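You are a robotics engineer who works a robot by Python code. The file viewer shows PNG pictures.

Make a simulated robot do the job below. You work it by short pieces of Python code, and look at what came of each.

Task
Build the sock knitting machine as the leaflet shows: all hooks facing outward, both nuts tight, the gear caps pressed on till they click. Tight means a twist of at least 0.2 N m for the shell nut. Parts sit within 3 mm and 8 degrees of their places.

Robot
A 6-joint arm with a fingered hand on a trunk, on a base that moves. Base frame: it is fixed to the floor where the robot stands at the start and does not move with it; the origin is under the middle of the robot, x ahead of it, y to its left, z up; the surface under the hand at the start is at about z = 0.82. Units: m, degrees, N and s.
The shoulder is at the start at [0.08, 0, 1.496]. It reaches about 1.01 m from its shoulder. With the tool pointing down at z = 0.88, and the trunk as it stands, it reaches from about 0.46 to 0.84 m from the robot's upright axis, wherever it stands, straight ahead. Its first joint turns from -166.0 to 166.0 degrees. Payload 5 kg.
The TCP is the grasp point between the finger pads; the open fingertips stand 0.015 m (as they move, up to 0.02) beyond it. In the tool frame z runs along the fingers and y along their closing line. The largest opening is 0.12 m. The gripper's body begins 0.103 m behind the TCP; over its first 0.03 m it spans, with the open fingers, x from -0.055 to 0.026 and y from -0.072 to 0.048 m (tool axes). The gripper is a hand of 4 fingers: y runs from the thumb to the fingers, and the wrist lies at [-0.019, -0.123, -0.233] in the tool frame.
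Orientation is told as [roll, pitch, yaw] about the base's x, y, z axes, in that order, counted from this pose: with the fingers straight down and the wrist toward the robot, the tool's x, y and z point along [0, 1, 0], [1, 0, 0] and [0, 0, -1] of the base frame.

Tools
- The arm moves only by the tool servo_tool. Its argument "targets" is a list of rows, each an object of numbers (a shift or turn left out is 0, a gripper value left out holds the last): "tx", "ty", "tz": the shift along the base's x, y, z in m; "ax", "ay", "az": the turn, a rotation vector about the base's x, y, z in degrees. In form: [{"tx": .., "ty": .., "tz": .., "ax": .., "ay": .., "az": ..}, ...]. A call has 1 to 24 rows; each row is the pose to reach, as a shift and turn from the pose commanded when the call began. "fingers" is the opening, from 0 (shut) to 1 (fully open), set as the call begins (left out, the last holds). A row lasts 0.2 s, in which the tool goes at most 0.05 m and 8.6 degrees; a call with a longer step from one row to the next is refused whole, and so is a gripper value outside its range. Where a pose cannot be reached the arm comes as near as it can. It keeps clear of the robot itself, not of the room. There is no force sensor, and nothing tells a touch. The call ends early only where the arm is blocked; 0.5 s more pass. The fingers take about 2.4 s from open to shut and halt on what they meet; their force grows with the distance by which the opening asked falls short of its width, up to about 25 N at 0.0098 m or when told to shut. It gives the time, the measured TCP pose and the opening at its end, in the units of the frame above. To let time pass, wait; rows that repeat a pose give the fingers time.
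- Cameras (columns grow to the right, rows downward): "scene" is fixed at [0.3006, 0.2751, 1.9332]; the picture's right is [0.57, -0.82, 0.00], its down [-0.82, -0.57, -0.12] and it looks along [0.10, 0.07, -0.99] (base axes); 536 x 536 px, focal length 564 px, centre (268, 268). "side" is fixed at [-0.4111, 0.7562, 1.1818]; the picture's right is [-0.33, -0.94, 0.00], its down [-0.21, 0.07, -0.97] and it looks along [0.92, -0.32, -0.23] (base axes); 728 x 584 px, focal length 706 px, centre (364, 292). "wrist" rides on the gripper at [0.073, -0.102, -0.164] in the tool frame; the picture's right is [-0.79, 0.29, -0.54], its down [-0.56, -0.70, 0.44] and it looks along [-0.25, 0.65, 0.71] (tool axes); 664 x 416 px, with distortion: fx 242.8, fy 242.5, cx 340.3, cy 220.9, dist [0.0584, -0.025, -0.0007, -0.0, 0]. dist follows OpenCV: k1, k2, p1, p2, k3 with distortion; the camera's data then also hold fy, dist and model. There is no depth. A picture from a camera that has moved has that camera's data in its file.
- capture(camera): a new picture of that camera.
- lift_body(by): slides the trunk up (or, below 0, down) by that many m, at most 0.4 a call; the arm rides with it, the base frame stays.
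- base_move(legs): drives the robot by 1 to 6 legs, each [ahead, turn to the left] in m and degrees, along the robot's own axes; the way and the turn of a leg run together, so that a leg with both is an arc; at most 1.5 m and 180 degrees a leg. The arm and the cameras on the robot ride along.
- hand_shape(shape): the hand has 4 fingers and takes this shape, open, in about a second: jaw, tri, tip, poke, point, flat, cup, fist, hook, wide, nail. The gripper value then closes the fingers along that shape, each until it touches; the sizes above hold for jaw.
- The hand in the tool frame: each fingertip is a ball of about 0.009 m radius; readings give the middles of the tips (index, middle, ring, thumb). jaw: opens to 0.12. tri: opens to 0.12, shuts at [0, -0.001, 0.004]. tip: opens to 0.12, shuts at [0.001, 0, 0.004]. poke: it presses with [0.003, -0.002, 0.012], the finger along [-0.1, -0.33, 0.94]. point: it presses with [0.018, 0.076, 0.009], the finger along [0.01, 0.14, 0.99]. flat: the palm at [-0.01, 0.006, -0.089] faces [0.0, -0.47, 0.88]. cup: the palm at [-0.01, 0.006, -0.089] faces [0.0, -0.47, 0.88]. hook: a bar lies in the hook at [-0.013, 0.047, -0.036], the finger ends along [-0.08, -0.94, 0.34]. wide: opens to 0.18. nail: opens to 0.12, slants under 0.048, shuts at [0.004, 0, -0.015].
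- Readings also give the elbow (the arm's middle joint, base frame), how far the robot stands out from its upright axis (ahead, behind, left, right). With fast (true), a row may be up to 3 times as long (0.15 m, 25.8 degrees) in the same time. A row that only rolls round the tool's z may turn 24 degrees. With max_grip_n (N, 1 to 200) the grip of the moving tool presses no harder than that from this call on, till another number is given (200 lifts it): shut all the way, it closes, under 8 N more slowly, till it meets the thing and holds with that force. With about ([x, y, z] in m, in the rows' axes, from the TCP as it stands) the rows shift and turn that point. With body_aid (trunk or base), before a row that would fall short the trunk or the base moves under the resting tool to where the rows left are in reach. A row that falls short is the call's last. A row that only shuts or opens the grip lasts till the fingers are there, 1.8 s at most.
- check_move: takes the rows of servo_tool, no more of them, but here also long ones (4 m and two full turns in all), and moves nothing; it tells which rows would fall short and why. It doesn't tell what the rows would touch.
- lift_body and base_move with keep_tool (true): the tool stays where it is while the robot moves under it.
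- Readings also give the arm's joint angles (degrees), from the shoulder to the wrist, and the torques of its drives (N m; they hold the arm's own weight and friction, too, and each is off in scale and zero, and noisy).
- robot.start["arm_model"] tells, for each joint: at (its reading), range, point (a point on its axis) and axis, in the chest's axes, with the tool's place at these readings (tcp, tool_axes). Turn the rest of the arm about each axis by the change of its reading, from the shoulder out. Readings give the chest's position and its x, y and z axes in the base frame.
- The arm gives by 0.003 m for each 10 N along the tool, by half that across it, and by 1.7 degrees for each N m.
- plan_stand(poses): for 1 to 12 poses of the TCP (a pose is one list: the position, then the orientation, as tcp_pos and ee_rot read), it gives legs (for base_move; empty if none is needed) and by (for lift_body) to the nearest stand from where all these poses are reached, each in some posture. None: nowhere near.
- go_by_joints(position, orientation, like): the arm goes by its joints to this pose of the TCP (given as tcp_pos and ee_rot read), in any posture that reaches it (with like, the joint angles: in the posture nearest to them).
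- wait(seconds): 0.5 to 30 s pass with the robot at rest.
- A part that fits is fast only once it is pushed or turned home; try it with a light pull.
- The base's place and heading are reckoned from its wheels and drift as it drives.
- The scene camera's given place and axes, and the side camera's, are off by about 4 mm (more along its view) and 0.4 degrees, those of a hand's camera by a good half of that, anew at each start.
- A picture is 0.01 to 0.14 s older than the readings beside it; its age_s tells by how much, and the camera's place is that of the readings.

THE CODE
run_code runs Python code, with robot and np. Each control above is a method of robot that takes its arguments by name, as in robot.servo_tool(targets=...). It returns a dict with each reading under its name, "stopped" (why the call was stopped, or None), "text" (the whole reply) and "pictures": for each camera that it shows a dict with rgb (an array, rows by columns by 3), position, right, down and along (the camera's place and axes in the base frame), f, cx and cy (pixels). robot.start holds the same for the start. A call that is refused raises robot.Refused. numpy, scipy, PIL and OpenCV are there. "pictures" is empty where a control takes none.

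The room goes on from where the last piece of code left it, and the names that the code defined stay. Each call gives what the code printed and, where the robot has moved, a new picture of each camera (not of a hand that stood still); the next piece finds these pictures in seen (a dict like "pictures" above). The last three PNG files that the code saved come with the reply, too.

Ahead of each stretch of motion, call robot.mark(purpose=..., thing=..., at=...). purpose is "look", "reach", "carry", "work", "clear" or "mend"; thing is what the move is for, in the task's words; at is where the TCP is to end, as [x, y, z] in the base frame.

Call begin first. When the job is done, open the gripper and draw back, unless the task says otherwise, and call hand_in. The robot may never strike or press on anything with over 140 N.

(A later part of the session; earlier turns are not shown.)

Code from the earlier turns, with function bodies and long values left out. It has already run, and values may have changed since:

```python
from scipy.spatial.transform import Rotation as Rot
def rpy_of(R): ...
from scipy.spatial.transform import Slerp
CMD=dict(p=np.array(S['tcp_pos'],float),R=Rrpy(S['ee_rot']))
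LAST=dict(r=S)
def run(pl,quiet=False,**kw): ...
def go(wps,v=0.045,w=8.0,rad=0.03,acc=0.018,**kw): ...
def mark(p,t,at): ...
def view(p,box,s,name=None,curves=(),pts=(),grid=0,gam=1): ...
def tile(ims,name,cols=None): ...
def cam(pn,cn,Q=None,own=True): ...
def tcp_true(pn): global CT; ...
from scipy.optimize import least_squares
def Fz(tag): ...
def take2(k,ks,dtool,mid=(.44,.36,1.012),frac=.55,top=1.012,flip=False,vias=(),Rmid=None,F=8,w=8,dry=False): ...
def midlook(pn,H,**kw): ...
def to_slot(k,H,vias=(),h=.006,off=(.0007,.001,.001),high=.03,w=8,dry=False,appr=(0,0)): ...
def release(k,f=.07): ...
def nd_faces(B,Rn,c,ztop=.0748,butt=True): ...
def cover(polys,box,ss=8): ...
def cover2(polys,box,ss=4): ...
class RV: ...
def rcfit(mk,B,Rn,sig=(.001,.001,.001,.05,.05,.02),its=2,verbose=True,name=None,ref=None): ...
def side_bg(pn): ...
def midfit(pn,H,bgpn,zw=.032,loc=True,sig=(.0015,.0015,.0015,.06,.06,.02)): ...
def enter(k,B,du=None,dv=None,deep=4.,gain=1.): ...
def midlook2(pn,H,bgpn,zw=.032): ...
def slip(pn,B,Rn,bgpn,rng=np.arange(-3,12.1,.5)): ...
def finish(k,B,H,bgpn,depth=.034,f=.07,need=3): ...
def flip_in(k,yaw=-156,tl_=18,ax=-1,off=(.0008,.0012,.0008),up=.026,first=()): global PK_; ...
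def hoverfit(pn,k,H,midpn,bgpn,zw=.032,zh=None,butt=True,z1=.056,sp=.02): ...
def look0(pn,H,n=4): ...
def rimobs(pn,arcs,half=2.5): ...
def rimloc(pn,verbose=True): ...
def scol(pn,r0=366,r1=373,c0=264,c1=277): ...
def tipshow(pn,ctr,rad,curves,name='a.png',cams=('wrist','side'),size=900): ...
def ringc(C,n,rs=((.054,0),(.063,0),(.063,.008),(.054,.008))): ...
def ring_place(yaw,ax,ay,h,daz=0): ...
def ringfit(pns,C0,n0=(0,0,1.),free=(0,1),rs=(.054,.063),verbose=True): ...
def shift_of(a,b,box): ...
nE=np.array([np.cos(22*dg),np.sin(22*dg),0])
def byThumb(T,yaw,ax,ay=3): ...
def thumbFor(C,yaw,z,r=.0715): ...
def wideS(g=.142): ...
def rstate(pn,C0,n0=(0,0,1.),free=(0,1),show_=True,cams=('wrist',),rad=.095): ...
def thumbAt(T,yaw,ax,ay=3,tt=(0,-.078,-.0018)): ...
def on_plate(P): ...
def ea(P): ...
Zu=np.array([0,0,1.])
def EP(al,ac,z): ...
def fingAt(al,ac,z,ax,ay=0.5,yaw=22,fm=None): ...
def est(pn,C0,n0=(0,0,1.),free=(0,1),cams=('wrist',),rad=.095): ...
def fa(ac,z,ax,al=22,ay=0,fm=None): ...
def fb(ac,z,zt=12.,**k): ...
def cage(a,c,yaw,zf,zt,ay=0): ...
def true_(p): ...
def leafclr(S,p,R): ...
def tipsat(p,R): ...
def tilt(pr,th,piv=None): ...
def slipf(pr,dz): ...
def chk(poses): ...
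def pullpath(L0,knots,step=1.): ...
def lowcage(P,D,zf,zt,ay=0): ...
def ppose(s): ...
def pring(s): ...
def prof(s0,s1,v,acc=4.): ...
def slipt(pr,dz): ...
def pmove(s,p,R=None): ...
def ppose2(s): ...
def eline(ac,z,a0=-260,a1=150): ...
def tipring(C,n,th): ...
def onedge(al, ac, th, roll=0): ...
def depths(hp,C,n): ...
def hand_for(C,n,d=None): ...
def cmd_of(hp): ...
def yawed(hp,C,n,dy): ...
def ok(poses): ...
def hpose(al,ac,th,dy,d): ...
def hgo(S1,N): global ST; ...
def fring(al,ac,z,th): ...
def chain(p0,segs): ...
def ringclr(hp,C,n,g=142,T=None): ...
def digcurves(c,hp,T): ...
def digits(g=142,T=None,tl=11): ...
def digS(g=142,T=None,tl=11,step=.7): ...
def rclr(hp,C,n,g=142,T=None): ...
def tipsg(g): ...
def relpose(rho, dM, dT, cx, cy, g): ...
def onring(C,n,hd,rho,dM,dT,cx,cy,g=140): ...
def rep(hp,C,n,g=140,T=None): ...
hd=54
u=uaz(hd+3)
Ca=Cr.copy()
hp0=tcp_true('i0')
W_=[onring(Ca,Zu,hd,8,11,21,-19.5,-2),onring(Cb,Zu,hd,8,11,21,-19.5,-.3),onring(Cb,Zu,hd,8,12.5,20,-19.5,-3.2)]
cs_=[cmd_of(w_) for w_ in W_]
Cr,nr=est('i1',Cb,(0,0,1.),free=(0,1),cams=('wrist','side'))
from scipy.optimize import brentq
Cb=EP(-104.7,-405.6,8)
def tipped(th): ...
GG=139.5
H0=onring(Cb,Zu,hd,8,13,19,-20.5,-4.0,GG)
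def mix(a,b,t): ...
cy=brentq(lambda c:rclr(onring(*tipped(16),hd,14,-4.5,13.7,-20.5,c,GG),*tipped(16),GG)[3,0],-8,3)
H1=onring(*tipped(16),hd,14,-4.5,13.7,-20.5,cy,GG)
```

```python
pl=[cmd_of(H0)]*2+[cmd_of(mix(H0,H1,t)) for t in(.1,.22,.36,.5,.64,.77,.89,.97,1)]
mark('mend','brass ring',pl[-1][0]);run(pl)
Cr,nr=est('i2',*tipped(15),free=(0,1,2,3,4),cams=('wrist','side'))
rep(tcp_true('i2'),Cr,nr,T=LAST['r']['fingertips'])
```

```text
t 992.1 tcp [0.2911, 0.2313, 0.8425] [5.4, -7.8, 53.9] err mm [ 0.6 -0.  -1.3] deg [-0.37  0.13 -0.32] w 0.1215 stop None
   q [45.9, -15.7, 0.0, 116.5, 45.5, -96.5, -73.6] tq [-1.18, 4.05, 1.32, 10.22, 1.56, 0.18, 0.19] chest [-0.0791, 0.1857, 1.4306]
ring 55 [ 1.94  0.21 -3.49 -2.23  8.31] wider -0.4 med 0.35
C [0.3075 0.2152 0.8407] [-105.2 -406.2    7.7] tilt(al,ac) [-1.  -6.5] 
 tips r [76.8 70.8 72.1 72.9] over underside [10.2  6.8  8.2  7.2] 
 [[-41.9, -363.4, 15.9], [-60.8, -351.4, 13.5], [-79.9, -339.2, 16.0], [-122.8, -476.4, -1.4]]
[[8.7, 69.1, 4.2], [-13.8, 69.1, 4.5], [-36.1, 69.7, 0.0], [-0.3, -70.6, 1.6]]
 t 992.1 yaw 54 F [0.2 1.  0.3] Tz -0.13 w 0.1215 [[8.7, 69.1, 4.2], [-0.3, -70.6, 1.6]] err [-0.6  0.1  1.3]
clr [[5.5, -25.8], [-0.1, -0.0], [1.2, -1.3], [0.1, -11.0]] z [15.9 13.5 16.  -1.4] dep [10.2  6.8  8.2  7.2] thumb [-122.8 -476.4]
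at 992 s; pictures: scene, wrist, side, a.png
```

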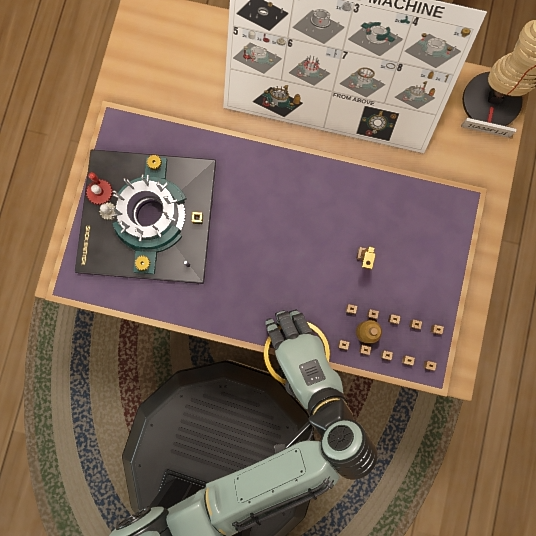

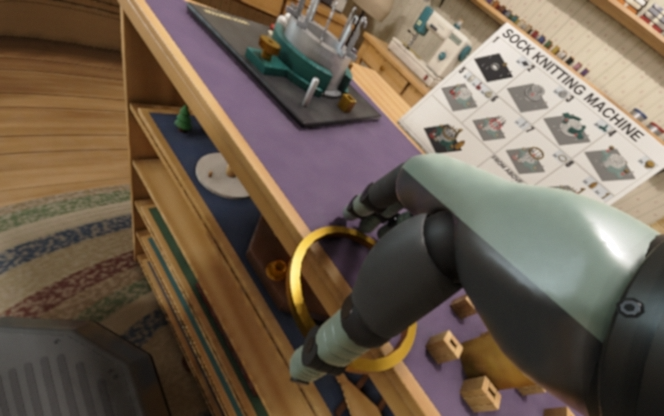

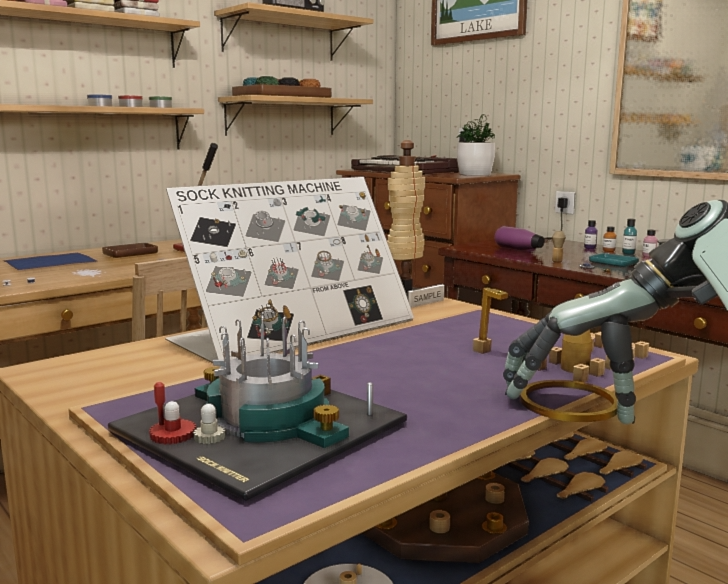

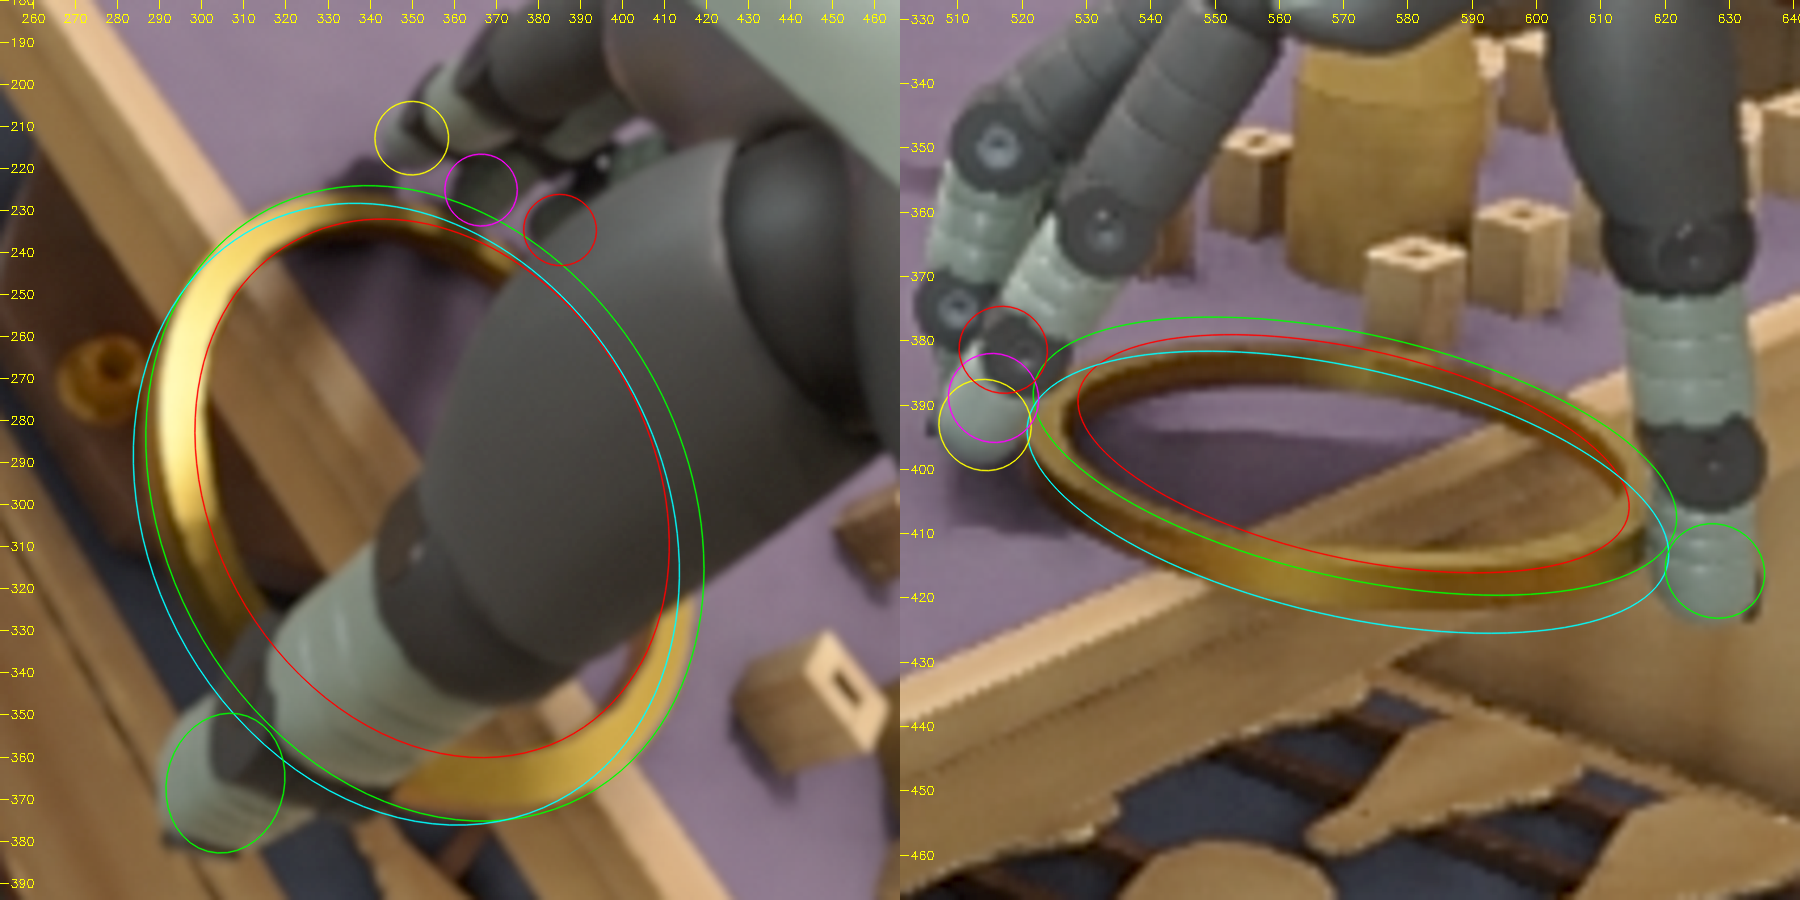

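```python
Cr,nr=est('i2b',Cb,(0,0,1.),free=(0,1),cams=('wrist','side'))
rep(tcp_true('i2b'),Cr,nr,T=LAST['r']['fingertips'])
for cn in('wrist','side'): print(cn,ea(ringfit([('i2b',cn)],Cb,Zu,(0,1))[0]),ea(ringfit([('i1',cn)],Cb,Zu,(0,1))[0]))
tile([view(cam(pn,'side'),(575,370,645,435),14,gam=.7,grid=10) for pn in('i1','i2b')],'b.png')
```

```text
ring 82 [ 0.15 -0.03  0.    0.    0.  ] wider -0.53 med 0.21
C [0.3081 0.2159 0.841 ] [-104.8 -405.5    8. ] tilt(al,ac) [0. 0.] 
 tips r [75.6 69.7 70.8 73.2] over underside [15.9 13.5 16.  -1.4] 
 [[-41.9, -363.4, 15.9], [-60.8, -351.4, 13.5], [-79.9, -339.2, 16.0], [-122.8, -476.4, -1.4]]
[[8.7, 69.1, 4.2], [-13.8, 69.1, 4.5], [-36.1, 69.7, 0.0], [-0.3, -70.6, 1.6]]
 t 992.1 yaw 54 F [0.2 1.  0.3] Tz -0.13 w 0.1215 [[8.7, 69.1, 4.2], [-0.3, -70.6, 1.6]] err [-0.6  0.1  1.3]
clr [[6.9, -31.4], [0.7, -37.8], [3.1, -44.3], [-0.2, -6.0]] z [15.9 13.5 16.  -1.4] dep [15.9 13.5 16.  -1.4] thumb [-122.8 -476.4]
ring 27 [-0.22 -0.24  0.    0.    0.  ] wider -0.32 med 0.02
ring 30 [-0.86 -0.78  0.    0.    0.  ] wider -0.12 med 0.08
wrist [-104.8 -405.9    8. ] [-105.1 -406.7    8. ]
ring 54 [-0.61  0.27  0.    0.    0.  ] wider -0.9 med 0.13
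ring 56 [0.3  0.95 0.   0.   0.  ] wider -0.68 med 0.09
side [-104.2 -406.1    8. ] [-103.9 -405.     8. ]
at 992 s; pictures: a.png, b.png
```

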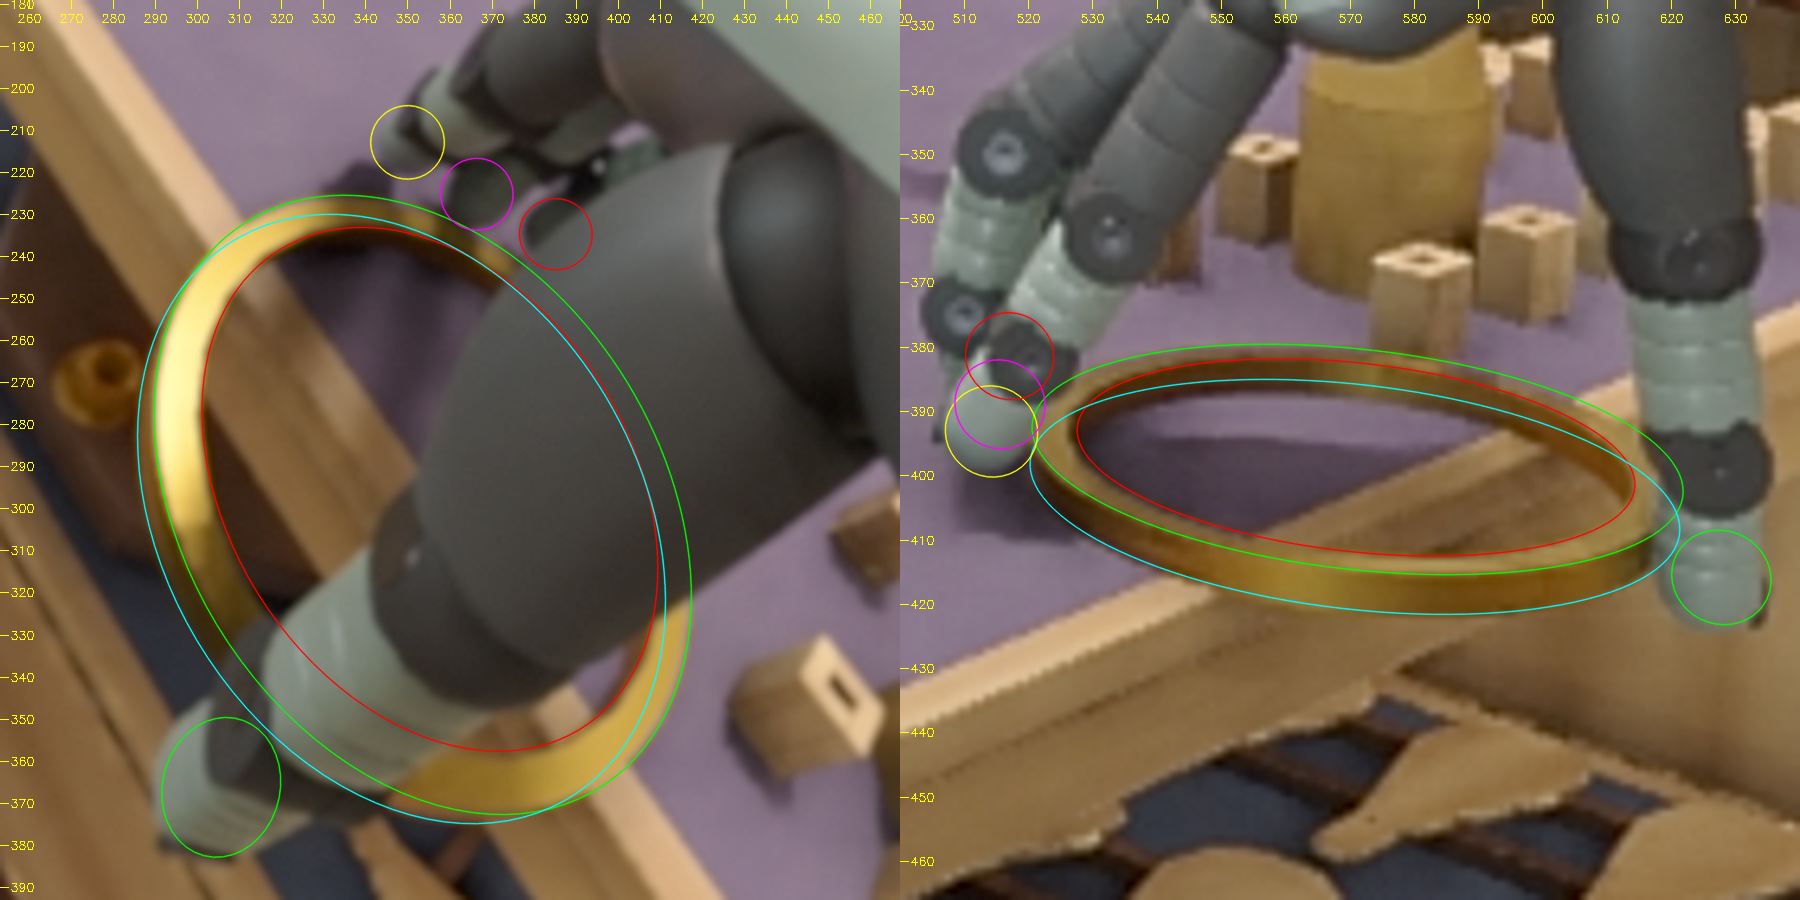

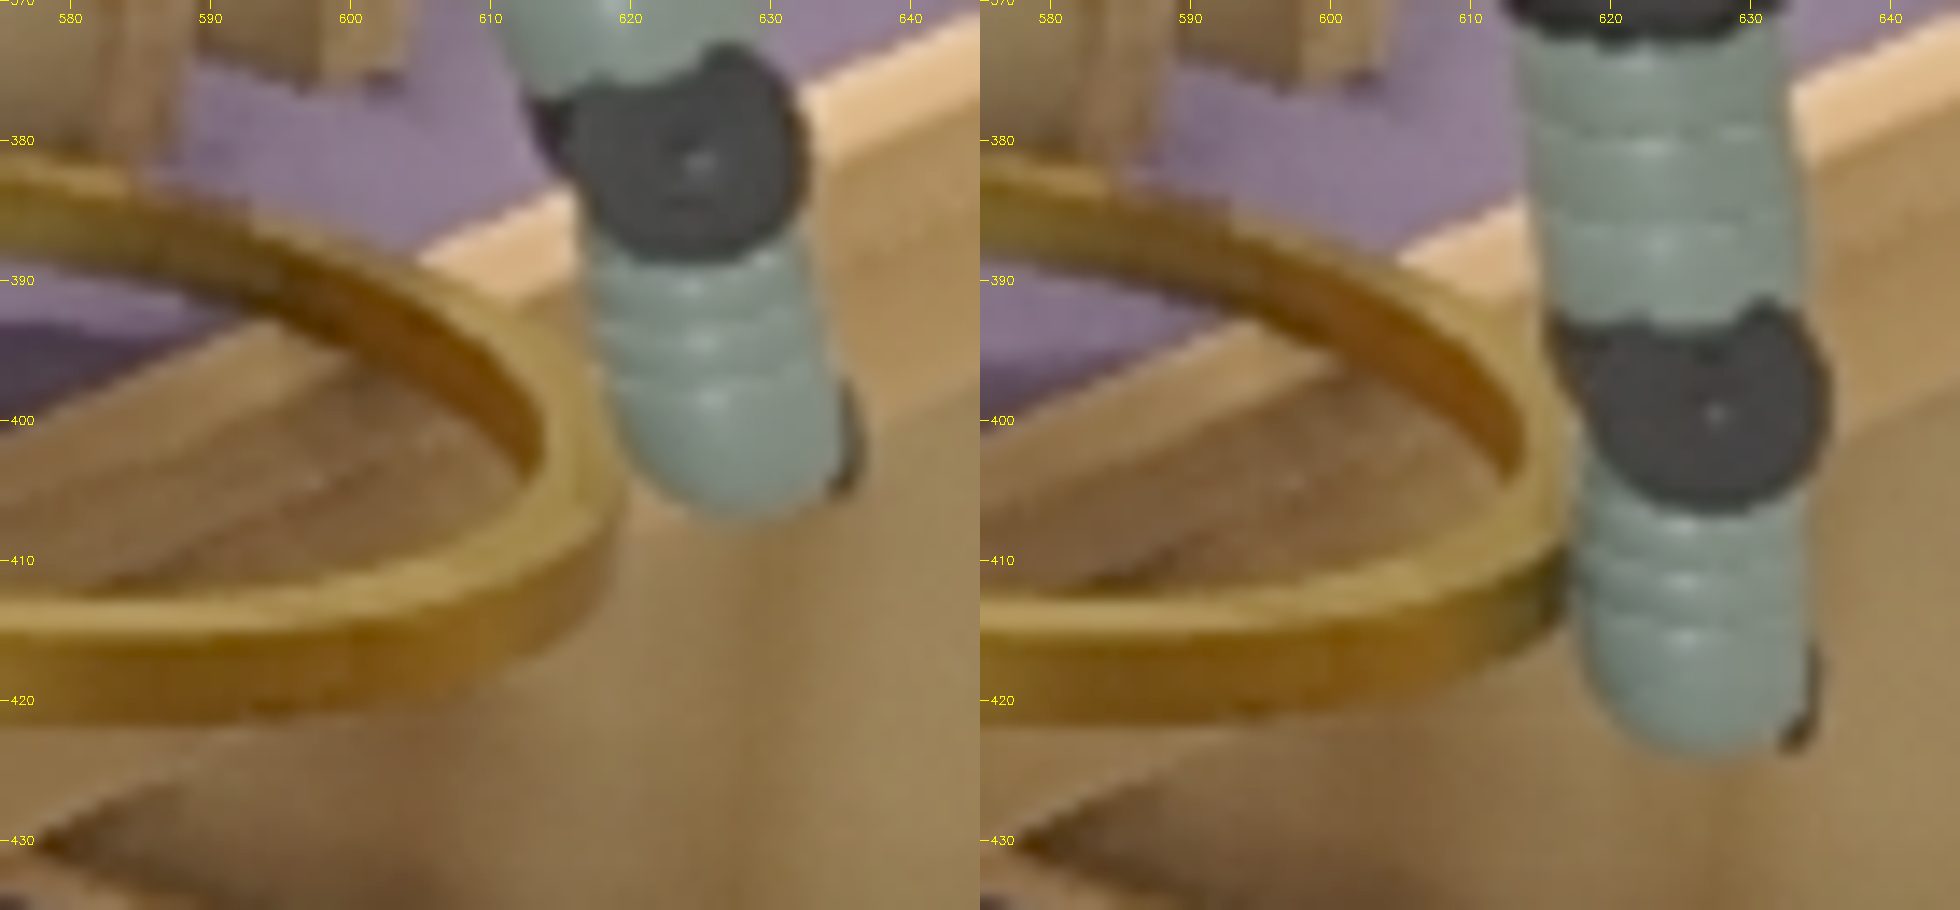

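```python
Cb=EP(-104.7,-405.8,8)
def thumb_r(hp,g=GG): return np.linalg.norm((hp[0]+hp[1]@tipsg(g)[3]-Cb)[:2])*1e3
Hup=onring(Cb,Zu,hd,8,14,20,-20.5,-2.5,GG)
cy0=brentq(lambda c:thumb_r(onring(Cb,Zu,hd,8,13.5,19.5,-20.5,c,GG))-66.8,-12,3);H0=onring(Cb,Zu,hd,8,13.5,19.5,-20.5,cy0,GG)
def Hrim(th,r):
    f=lambda x:[thumb_r(onring(*tipped(th),hd,14,-4.5,x[0],-20.5,x[1],GG))-r,rclr(onring(*tipped(th),hd,14,-4.5,x[0],-20.5,x[1],GG),*tipped(th),GG)[3,0]+.5]
    x=least_squares(f,[16.,-6.],diff_step=1e-3).x;return onring(*tipped(th),hd,14,-4.5,x[0],-20.5,x[1],GG)
H1=Hrim(16,67.)
for t in np.linspace(0,1,5):
    hp=mix(H0,H1,t);f=lambda th:rclr(hp,*tipped(th),GG)[3,0]+.5
    th=0 if f(0)>0 else brentq(f,0,30);print(round(t,2),round(th,1),round(thumb_r(hp),1),end=' ');rep(hp,*tipped(th),GG)
Hn=(true_(CMD['p']),CMD['R'])
pl=[cmd_of(mix(Hn,Hup,t)) for t in(.15,.45,.8,1)]+[cmd_of(H0)]*2+[cmd_of(mix(H0,H1,t)) for t in(.1,.24,.4,.56,.72,.86,.96,1)]
mark('mend','brass ring',pl[-1][0]);run(pl)
Cr,nr=est('i3',*tipped(15),free=(0,1,2,3,4),cams=('wrist','side'))
rep(tcp_true('i3'),Cr,nr,T=LAST['r']['fingertips'])
```

```text
0.0 0 66.8 clr [[12.6, -26.4], [6.4, -21.9], [7.9, -23.2], [2.4, -69.9]] z [17.3 13.5 14.4 19.5] dep [17.3 13.5 14.4 19.5] thumb [-120.7 -470.7]
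0.25 1.1 67.0 clr [[12.5, -24.0], [6.5, -18.6], [7.8, -20.3], [-0.5, -64.1]] z [17.7 14.2 15.3 15.3] dep [16.5 12.7 13.6 16.4] thumb [-120.3 -470.9]
0.5 6.3 67.1 clr [[11.3, -23.4], [6.5, -0.0], [7.6, -0.0], [-0.5, -71.4]] z [18.2 14.9 16.2 11.2] dep [11.3  6.7  6.8 16.8] thumb [-119.9 -471.1]
0.75 11.2 67.1 clr [[10.1, -21.5], [6.8, -0.0], [7.8, -0.0], [-0.5, -76.5]] z [18.6 15.5 17.2  7. ] dep [ 6.3  1.   0.3 17. ] thumb [-119.5 -471.2]
1.0 16.0 67.0 clr [[8.8, -20.2], [7.3, 16.7], [8.6, 20.6], [-0.5, -79.7]] z [19.1 16.2 18.1  2.9] dep [ 1.5 -4.5 -5.9 17.2] thumb [-119.  -471.3]
t 995.2 tcp [0.2935, 0.2348, 0.8467] [5.6, -6.5, 53.7] err mm [-0.1 -1.5 -0.2] deg [-0.17  0.2  -0.29] w 0.1216 stop None
   q [43.8, -15.3, 0.0, 117.4, 44.1, -96.4, -71.0] tq [-0.48, 4.51, 1.0, 10.24, 1.77, 0.36, 0.14] chest [-0.0793, 0.1857, 1.4306]
ring 86 [-0.07  0.44 -0.34 -0.53 -0.13] wider -0.1 med 0.26
C [0.3053 0.2154 0.8438] [-104.3 -408.2   10.8] tilt(al,ac) [  0.5 -14.8] 
 tips r [82.  76.3 77.9 65.6] over underside [ 4.3 -1.3 -2.4 18.8] 
 [[-38.9, -359.2, 19.4], [-57.8, -347.2, 16.9], [-76.9, -335.1, 19.3], [-119.7, -472.6, 5.0]]
[[8.7, 69.1, 4.2], [-13.8, 69.1, 4.5], [-36.1, 69.7, 0.0], [-0.3, -70.6, 1.6]]
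 t 995.2 yaw 54 F [-0.3  1.1 -0.4] Tz -0.06 w 0.1216 [[8.7, 69.1, 4.2], [-0.3, -70.6, 1.6]] err [-0.8 -1.2  0. ]
clr [[8.5, -21.1], [5.5, 5.6], [7.2, 8.9], [1.4, -74.3]] z [19.4 16.9 19.3  5. ] dep [ 4.3 -1.3 -2.4 18.8] thumb [-119.7 -472.6]
at 995 s; pictures: scene, wrist, side, a.png
```

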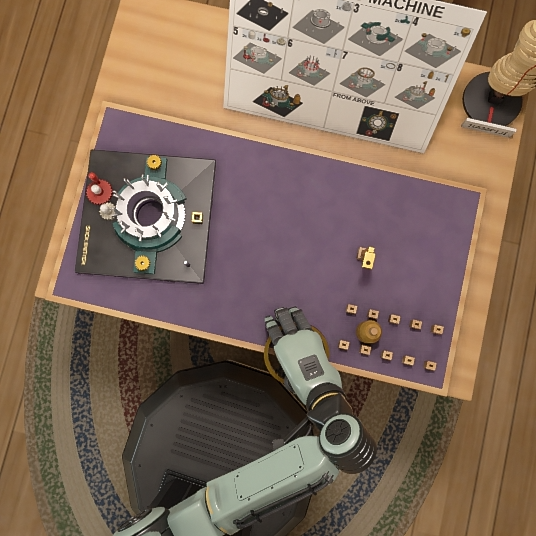

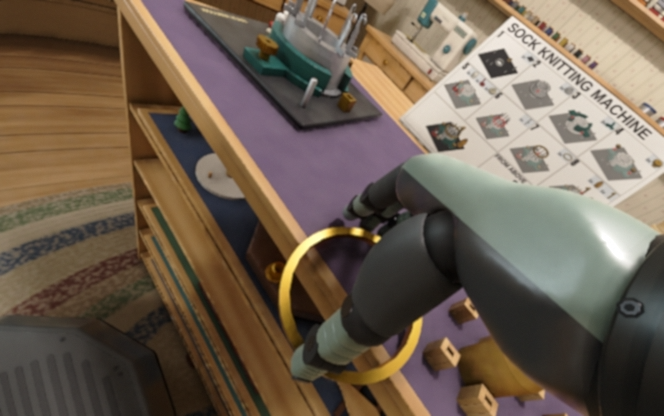

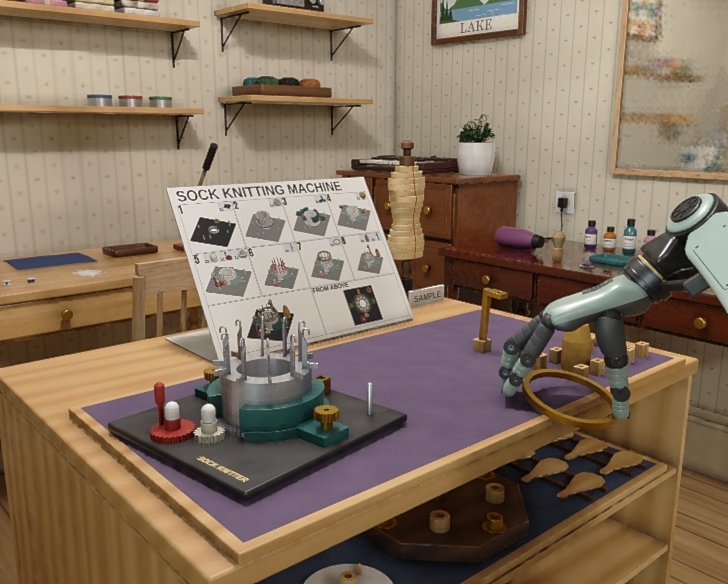

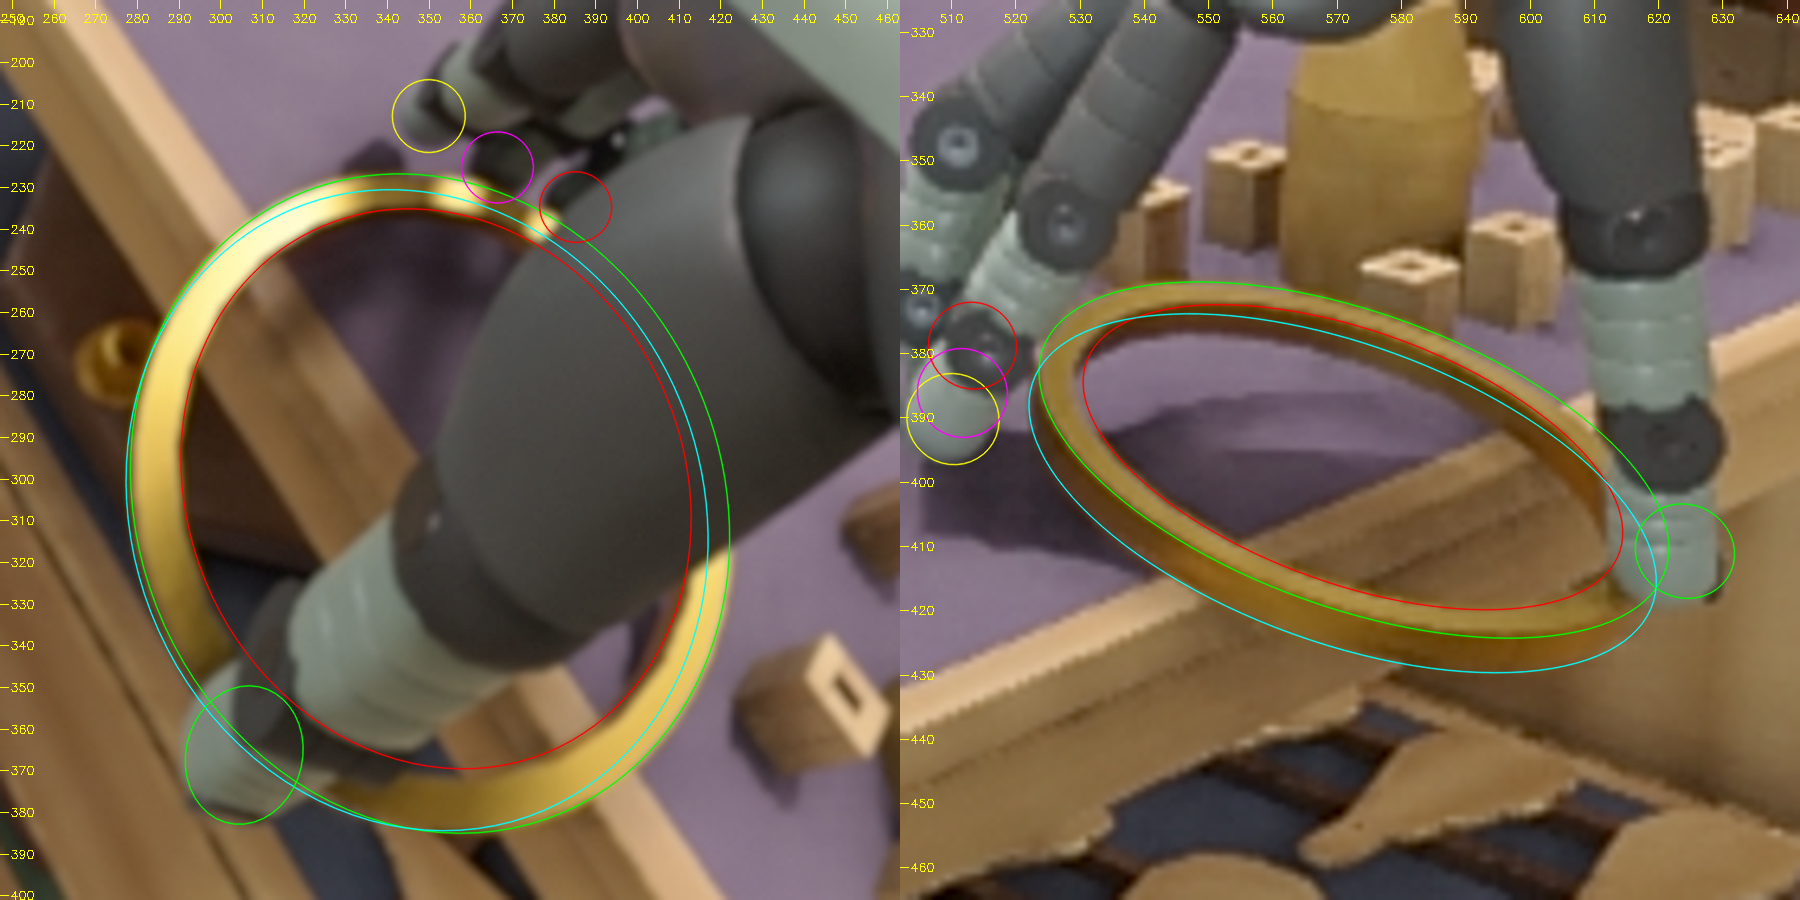

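```python
def relof(hp,C,n,g=GG):
    # parameters (hd,rho,dM,dT,cx,cy) of a hand pose against a ring pose
    f=lambda x:(lambda q:np.r_[(q[0]-hp[0])*1e3,np.degrees(Rot.from_matrix(q[1]@hp[1].T).as_rotvec())])(onring(C,n,*x,g))
    return least_squares(f,[54,14,-3,15,-20,-5.],diff_step=1e-4).x
Hn=(true_(CMD['p']),CMD['R'])
print(np.round(relof(tcp_true('i3'),Cr,nr),1),np.round(relof(Hn,Cr,nr),1),np.round(relof(Hn,*tipped(14.8)),1),ea(tipped(14.8)[0]))
r0=relof(Hn,*tipped(14.8))
H2=onring(*tipped(14),54,14,-5.2,r0[3]-1.6,-20.5,r0[5]+4.2,GG);rep(H2,*tipped(14),GG)
pl=[cmd_of(mix(Hn,H2,t)) for t in(.15,.4,.7,.92,1)]
mark('mend','brass ring',pl[-1][0]);run(pl)
Cr,nr=est('i4',*tipped(14),free=(0,1,2,3,4),cams=('wrist','side'))
rep(tcp_true('i4'),Cr,nr,T=LAST['r']['fingertips']);print(np.round(relof(tcp_true('i4'),Cr,nr),1))
```

```text
[ 53.6  13.9  -1.   18.1 -20.2  -8. ] [ 53.9  13.9  -2.3  16.4 -20.2  -8.4] [ 53.9  13.4  -2.9  16.1 -20.6  -8.6] [-104.7 -408.3   11.1]
clr [[4.6, -20.4], [3.7, 25.7], [5.1, 29.6], [-1.0, -47.7]] z [15.4 12.1 13.6  1.2] dep [ 0.8 -5.2 -6.6 14.5] thumb [-121.4 -474.2]
t 996.6 tcp [0.2918, 0.2296, 0.8447] [6.6, -5.6, 53.6] err mm [-0.1 -3.5  0.5] deg [-0.21  0.16 -0.39] w 0.1107 stop None
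   q [44.0, -14.8, 0.0, 116.8, 43.4, -97.3, -70.6] tq [-0.96, 4.99, 1.23, 9.63, 1.68, 0.29, 0.18] chest [-0.0792, 0.1856, 1.4306]
ring 80 [-1.32  1.02  0.41  0.52 -2.41] wider -0.24 med 0.15
C [0.3042 0.216  0.8444] [-103.3 -409.    11.4] tilt(al,ac) [  0.4 -16.2] 
 tips r [77.5 71.3 72.8 66.1] over underside [-1.7 -8.  -9.7 17.5] 
 [[-40.6, -362.4, 14.5], [-59.5, -350.5, 11.6], [-78.5, -338.3, 13.6], [-118.1, -473.4, 2.4]]
[[8.7, 69.1, 4.2], [-13.8, 69.1, 4.5], [-36.1, 69.7, 0.0], [1.0, -66.6, 2.1]]
 t 996.6 yaw 54 F [-0.2  1.8  1. ] Tz -0.09 w 0.1107 [[8.7, 69.1, 4.2], [1.0, -66.6, 2.1]] err [-1.9 -2.8 -1. ]
clr [[2.5, -17.8], [3.5, 39.3], [5.7, 40.6], [0.3, -69.9]] z [14.5 11.6 13.6  2.4] dep [-1.7 -8.  -9.7 17.5] thumb [-118.1 -473.4]
[ 53.8  15.5  -7.7  17.5 -19.8  -3.6]
at 999 s; pictures: scene, wrist, side, a.png
```

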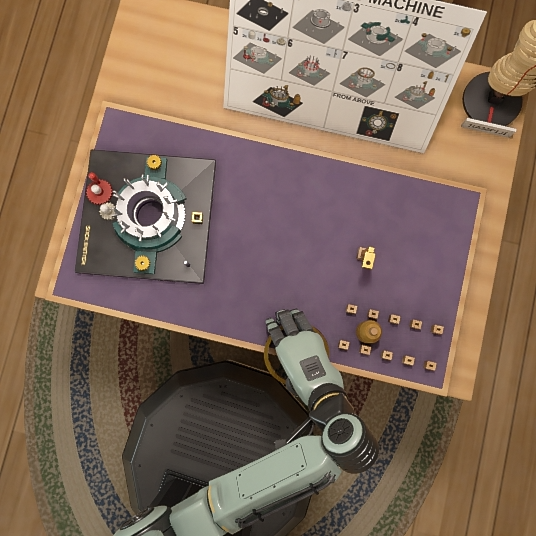

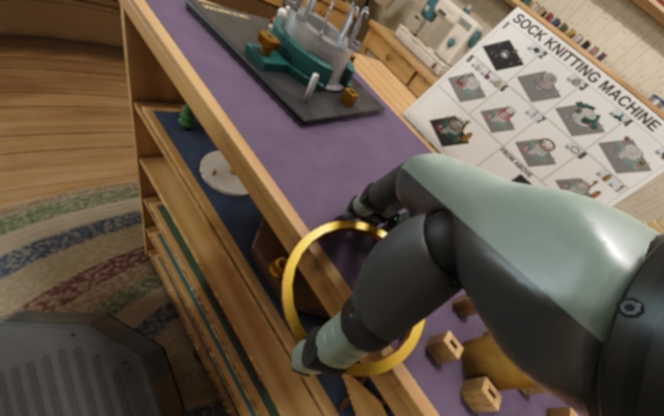

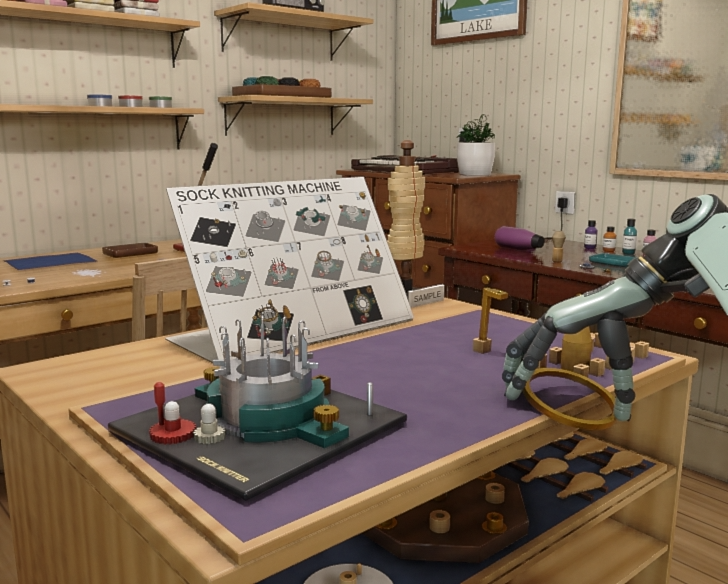

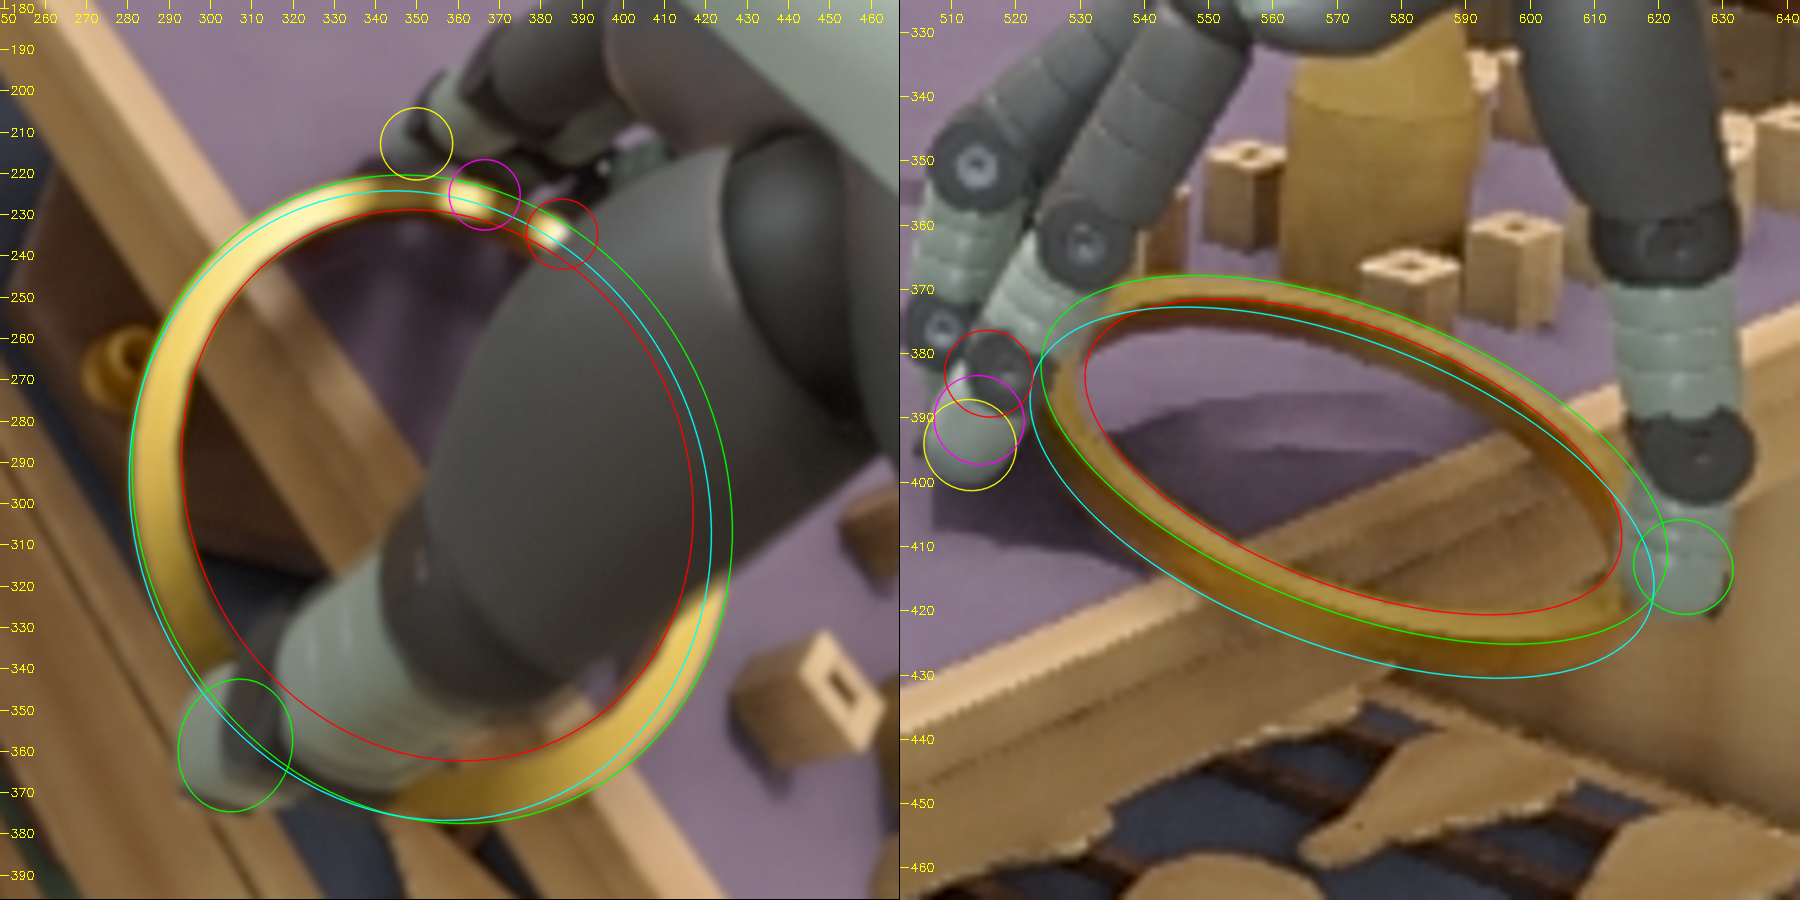

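```python
Hn=(true_(CMD['p']),CMD['R']);yv=Hn[1][:,1]-nr*(Hn[1][:,1]@nr);yv/=np.linalg.norm(yv)
H3=(Hn[0]-yv*.004,Hn[1])
pl=[cmd_of(mix(Hn,H3,t)) for t in(.3,.7,1,1)]
mark('mend','brass ring',pl[-1][0]);run(pl)
Cr,nr=est('i5',Cr,nr,free=(0,1,2,3,4),cams=('wrist','side'))
rep(tcp_true('i5'),Cr,nr,T=LAST['r']['fingertips']);print(np.round(relof(tcp_true('i5'),Cr,nr),1))
```

```text
t 1000.0 tcp [0.2884, 0.2287, 0.8414] [6.6, -5.6, 53.6] err mm [-1.2 -1.2 -1.8] deg [-0.21  0.16 -0.39] w 0.1148 stop None
   q [44.8, -15.0, 0.0, 116.5, 43.5, -97.5, -71.6] tq [-0.61, 4.76, 0.71, 10.13, 1.59, 0.13, 0.18] chest [-0.0792, 0.1858, 1.4306]
ring 74 [ 2.35 -0.92 -2.07 -0.99  2.91] wider 0.01 med 0.3
C [0.3066 0.2151 0.8423] [-105.  -407.1    9.3] tilt(al,ac) [  0.2 -13.2] 
 tips r [73.6 68.  68.2 72.8] over underside [ 2.1 -3.  -4.5 15.7] 
 [[-43.7, -366.2, 12.7], [-61.6, -353.7, 10.5], [-81.6, -341.9, 11.8], [-123.3, -477.5, 0.6]]
[[8.7, 69.1, 4.2], [-13.2, 70.1, 4.0], [-36.1, 69.7, 0.0], [-0.3, -68.0, 2.1]]
 t 1000.0 yaw 54 F [ 0.1  0.4 -0.6] Tz -0.08 w 0.1148 [[8.7, 69.1, 4.2], [-0.3, -68.0, 2.1]] err [ 0.1 -1.9  1.7]
clr [[-0.2, -23.3], [-2.2, 29.0], [-1.1, 38.9], [3.0, -37.0]] z [12.7 10.5 11.8  0.6] dep [ 2.1 -3.  -4.5 15.7] thumb [-123.3 -477.5]
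[ 53.7  13.8  -3.2  15.8 -21.3   1.7]
at 1000 s; pictures: scene, wrist, side, a.png
```

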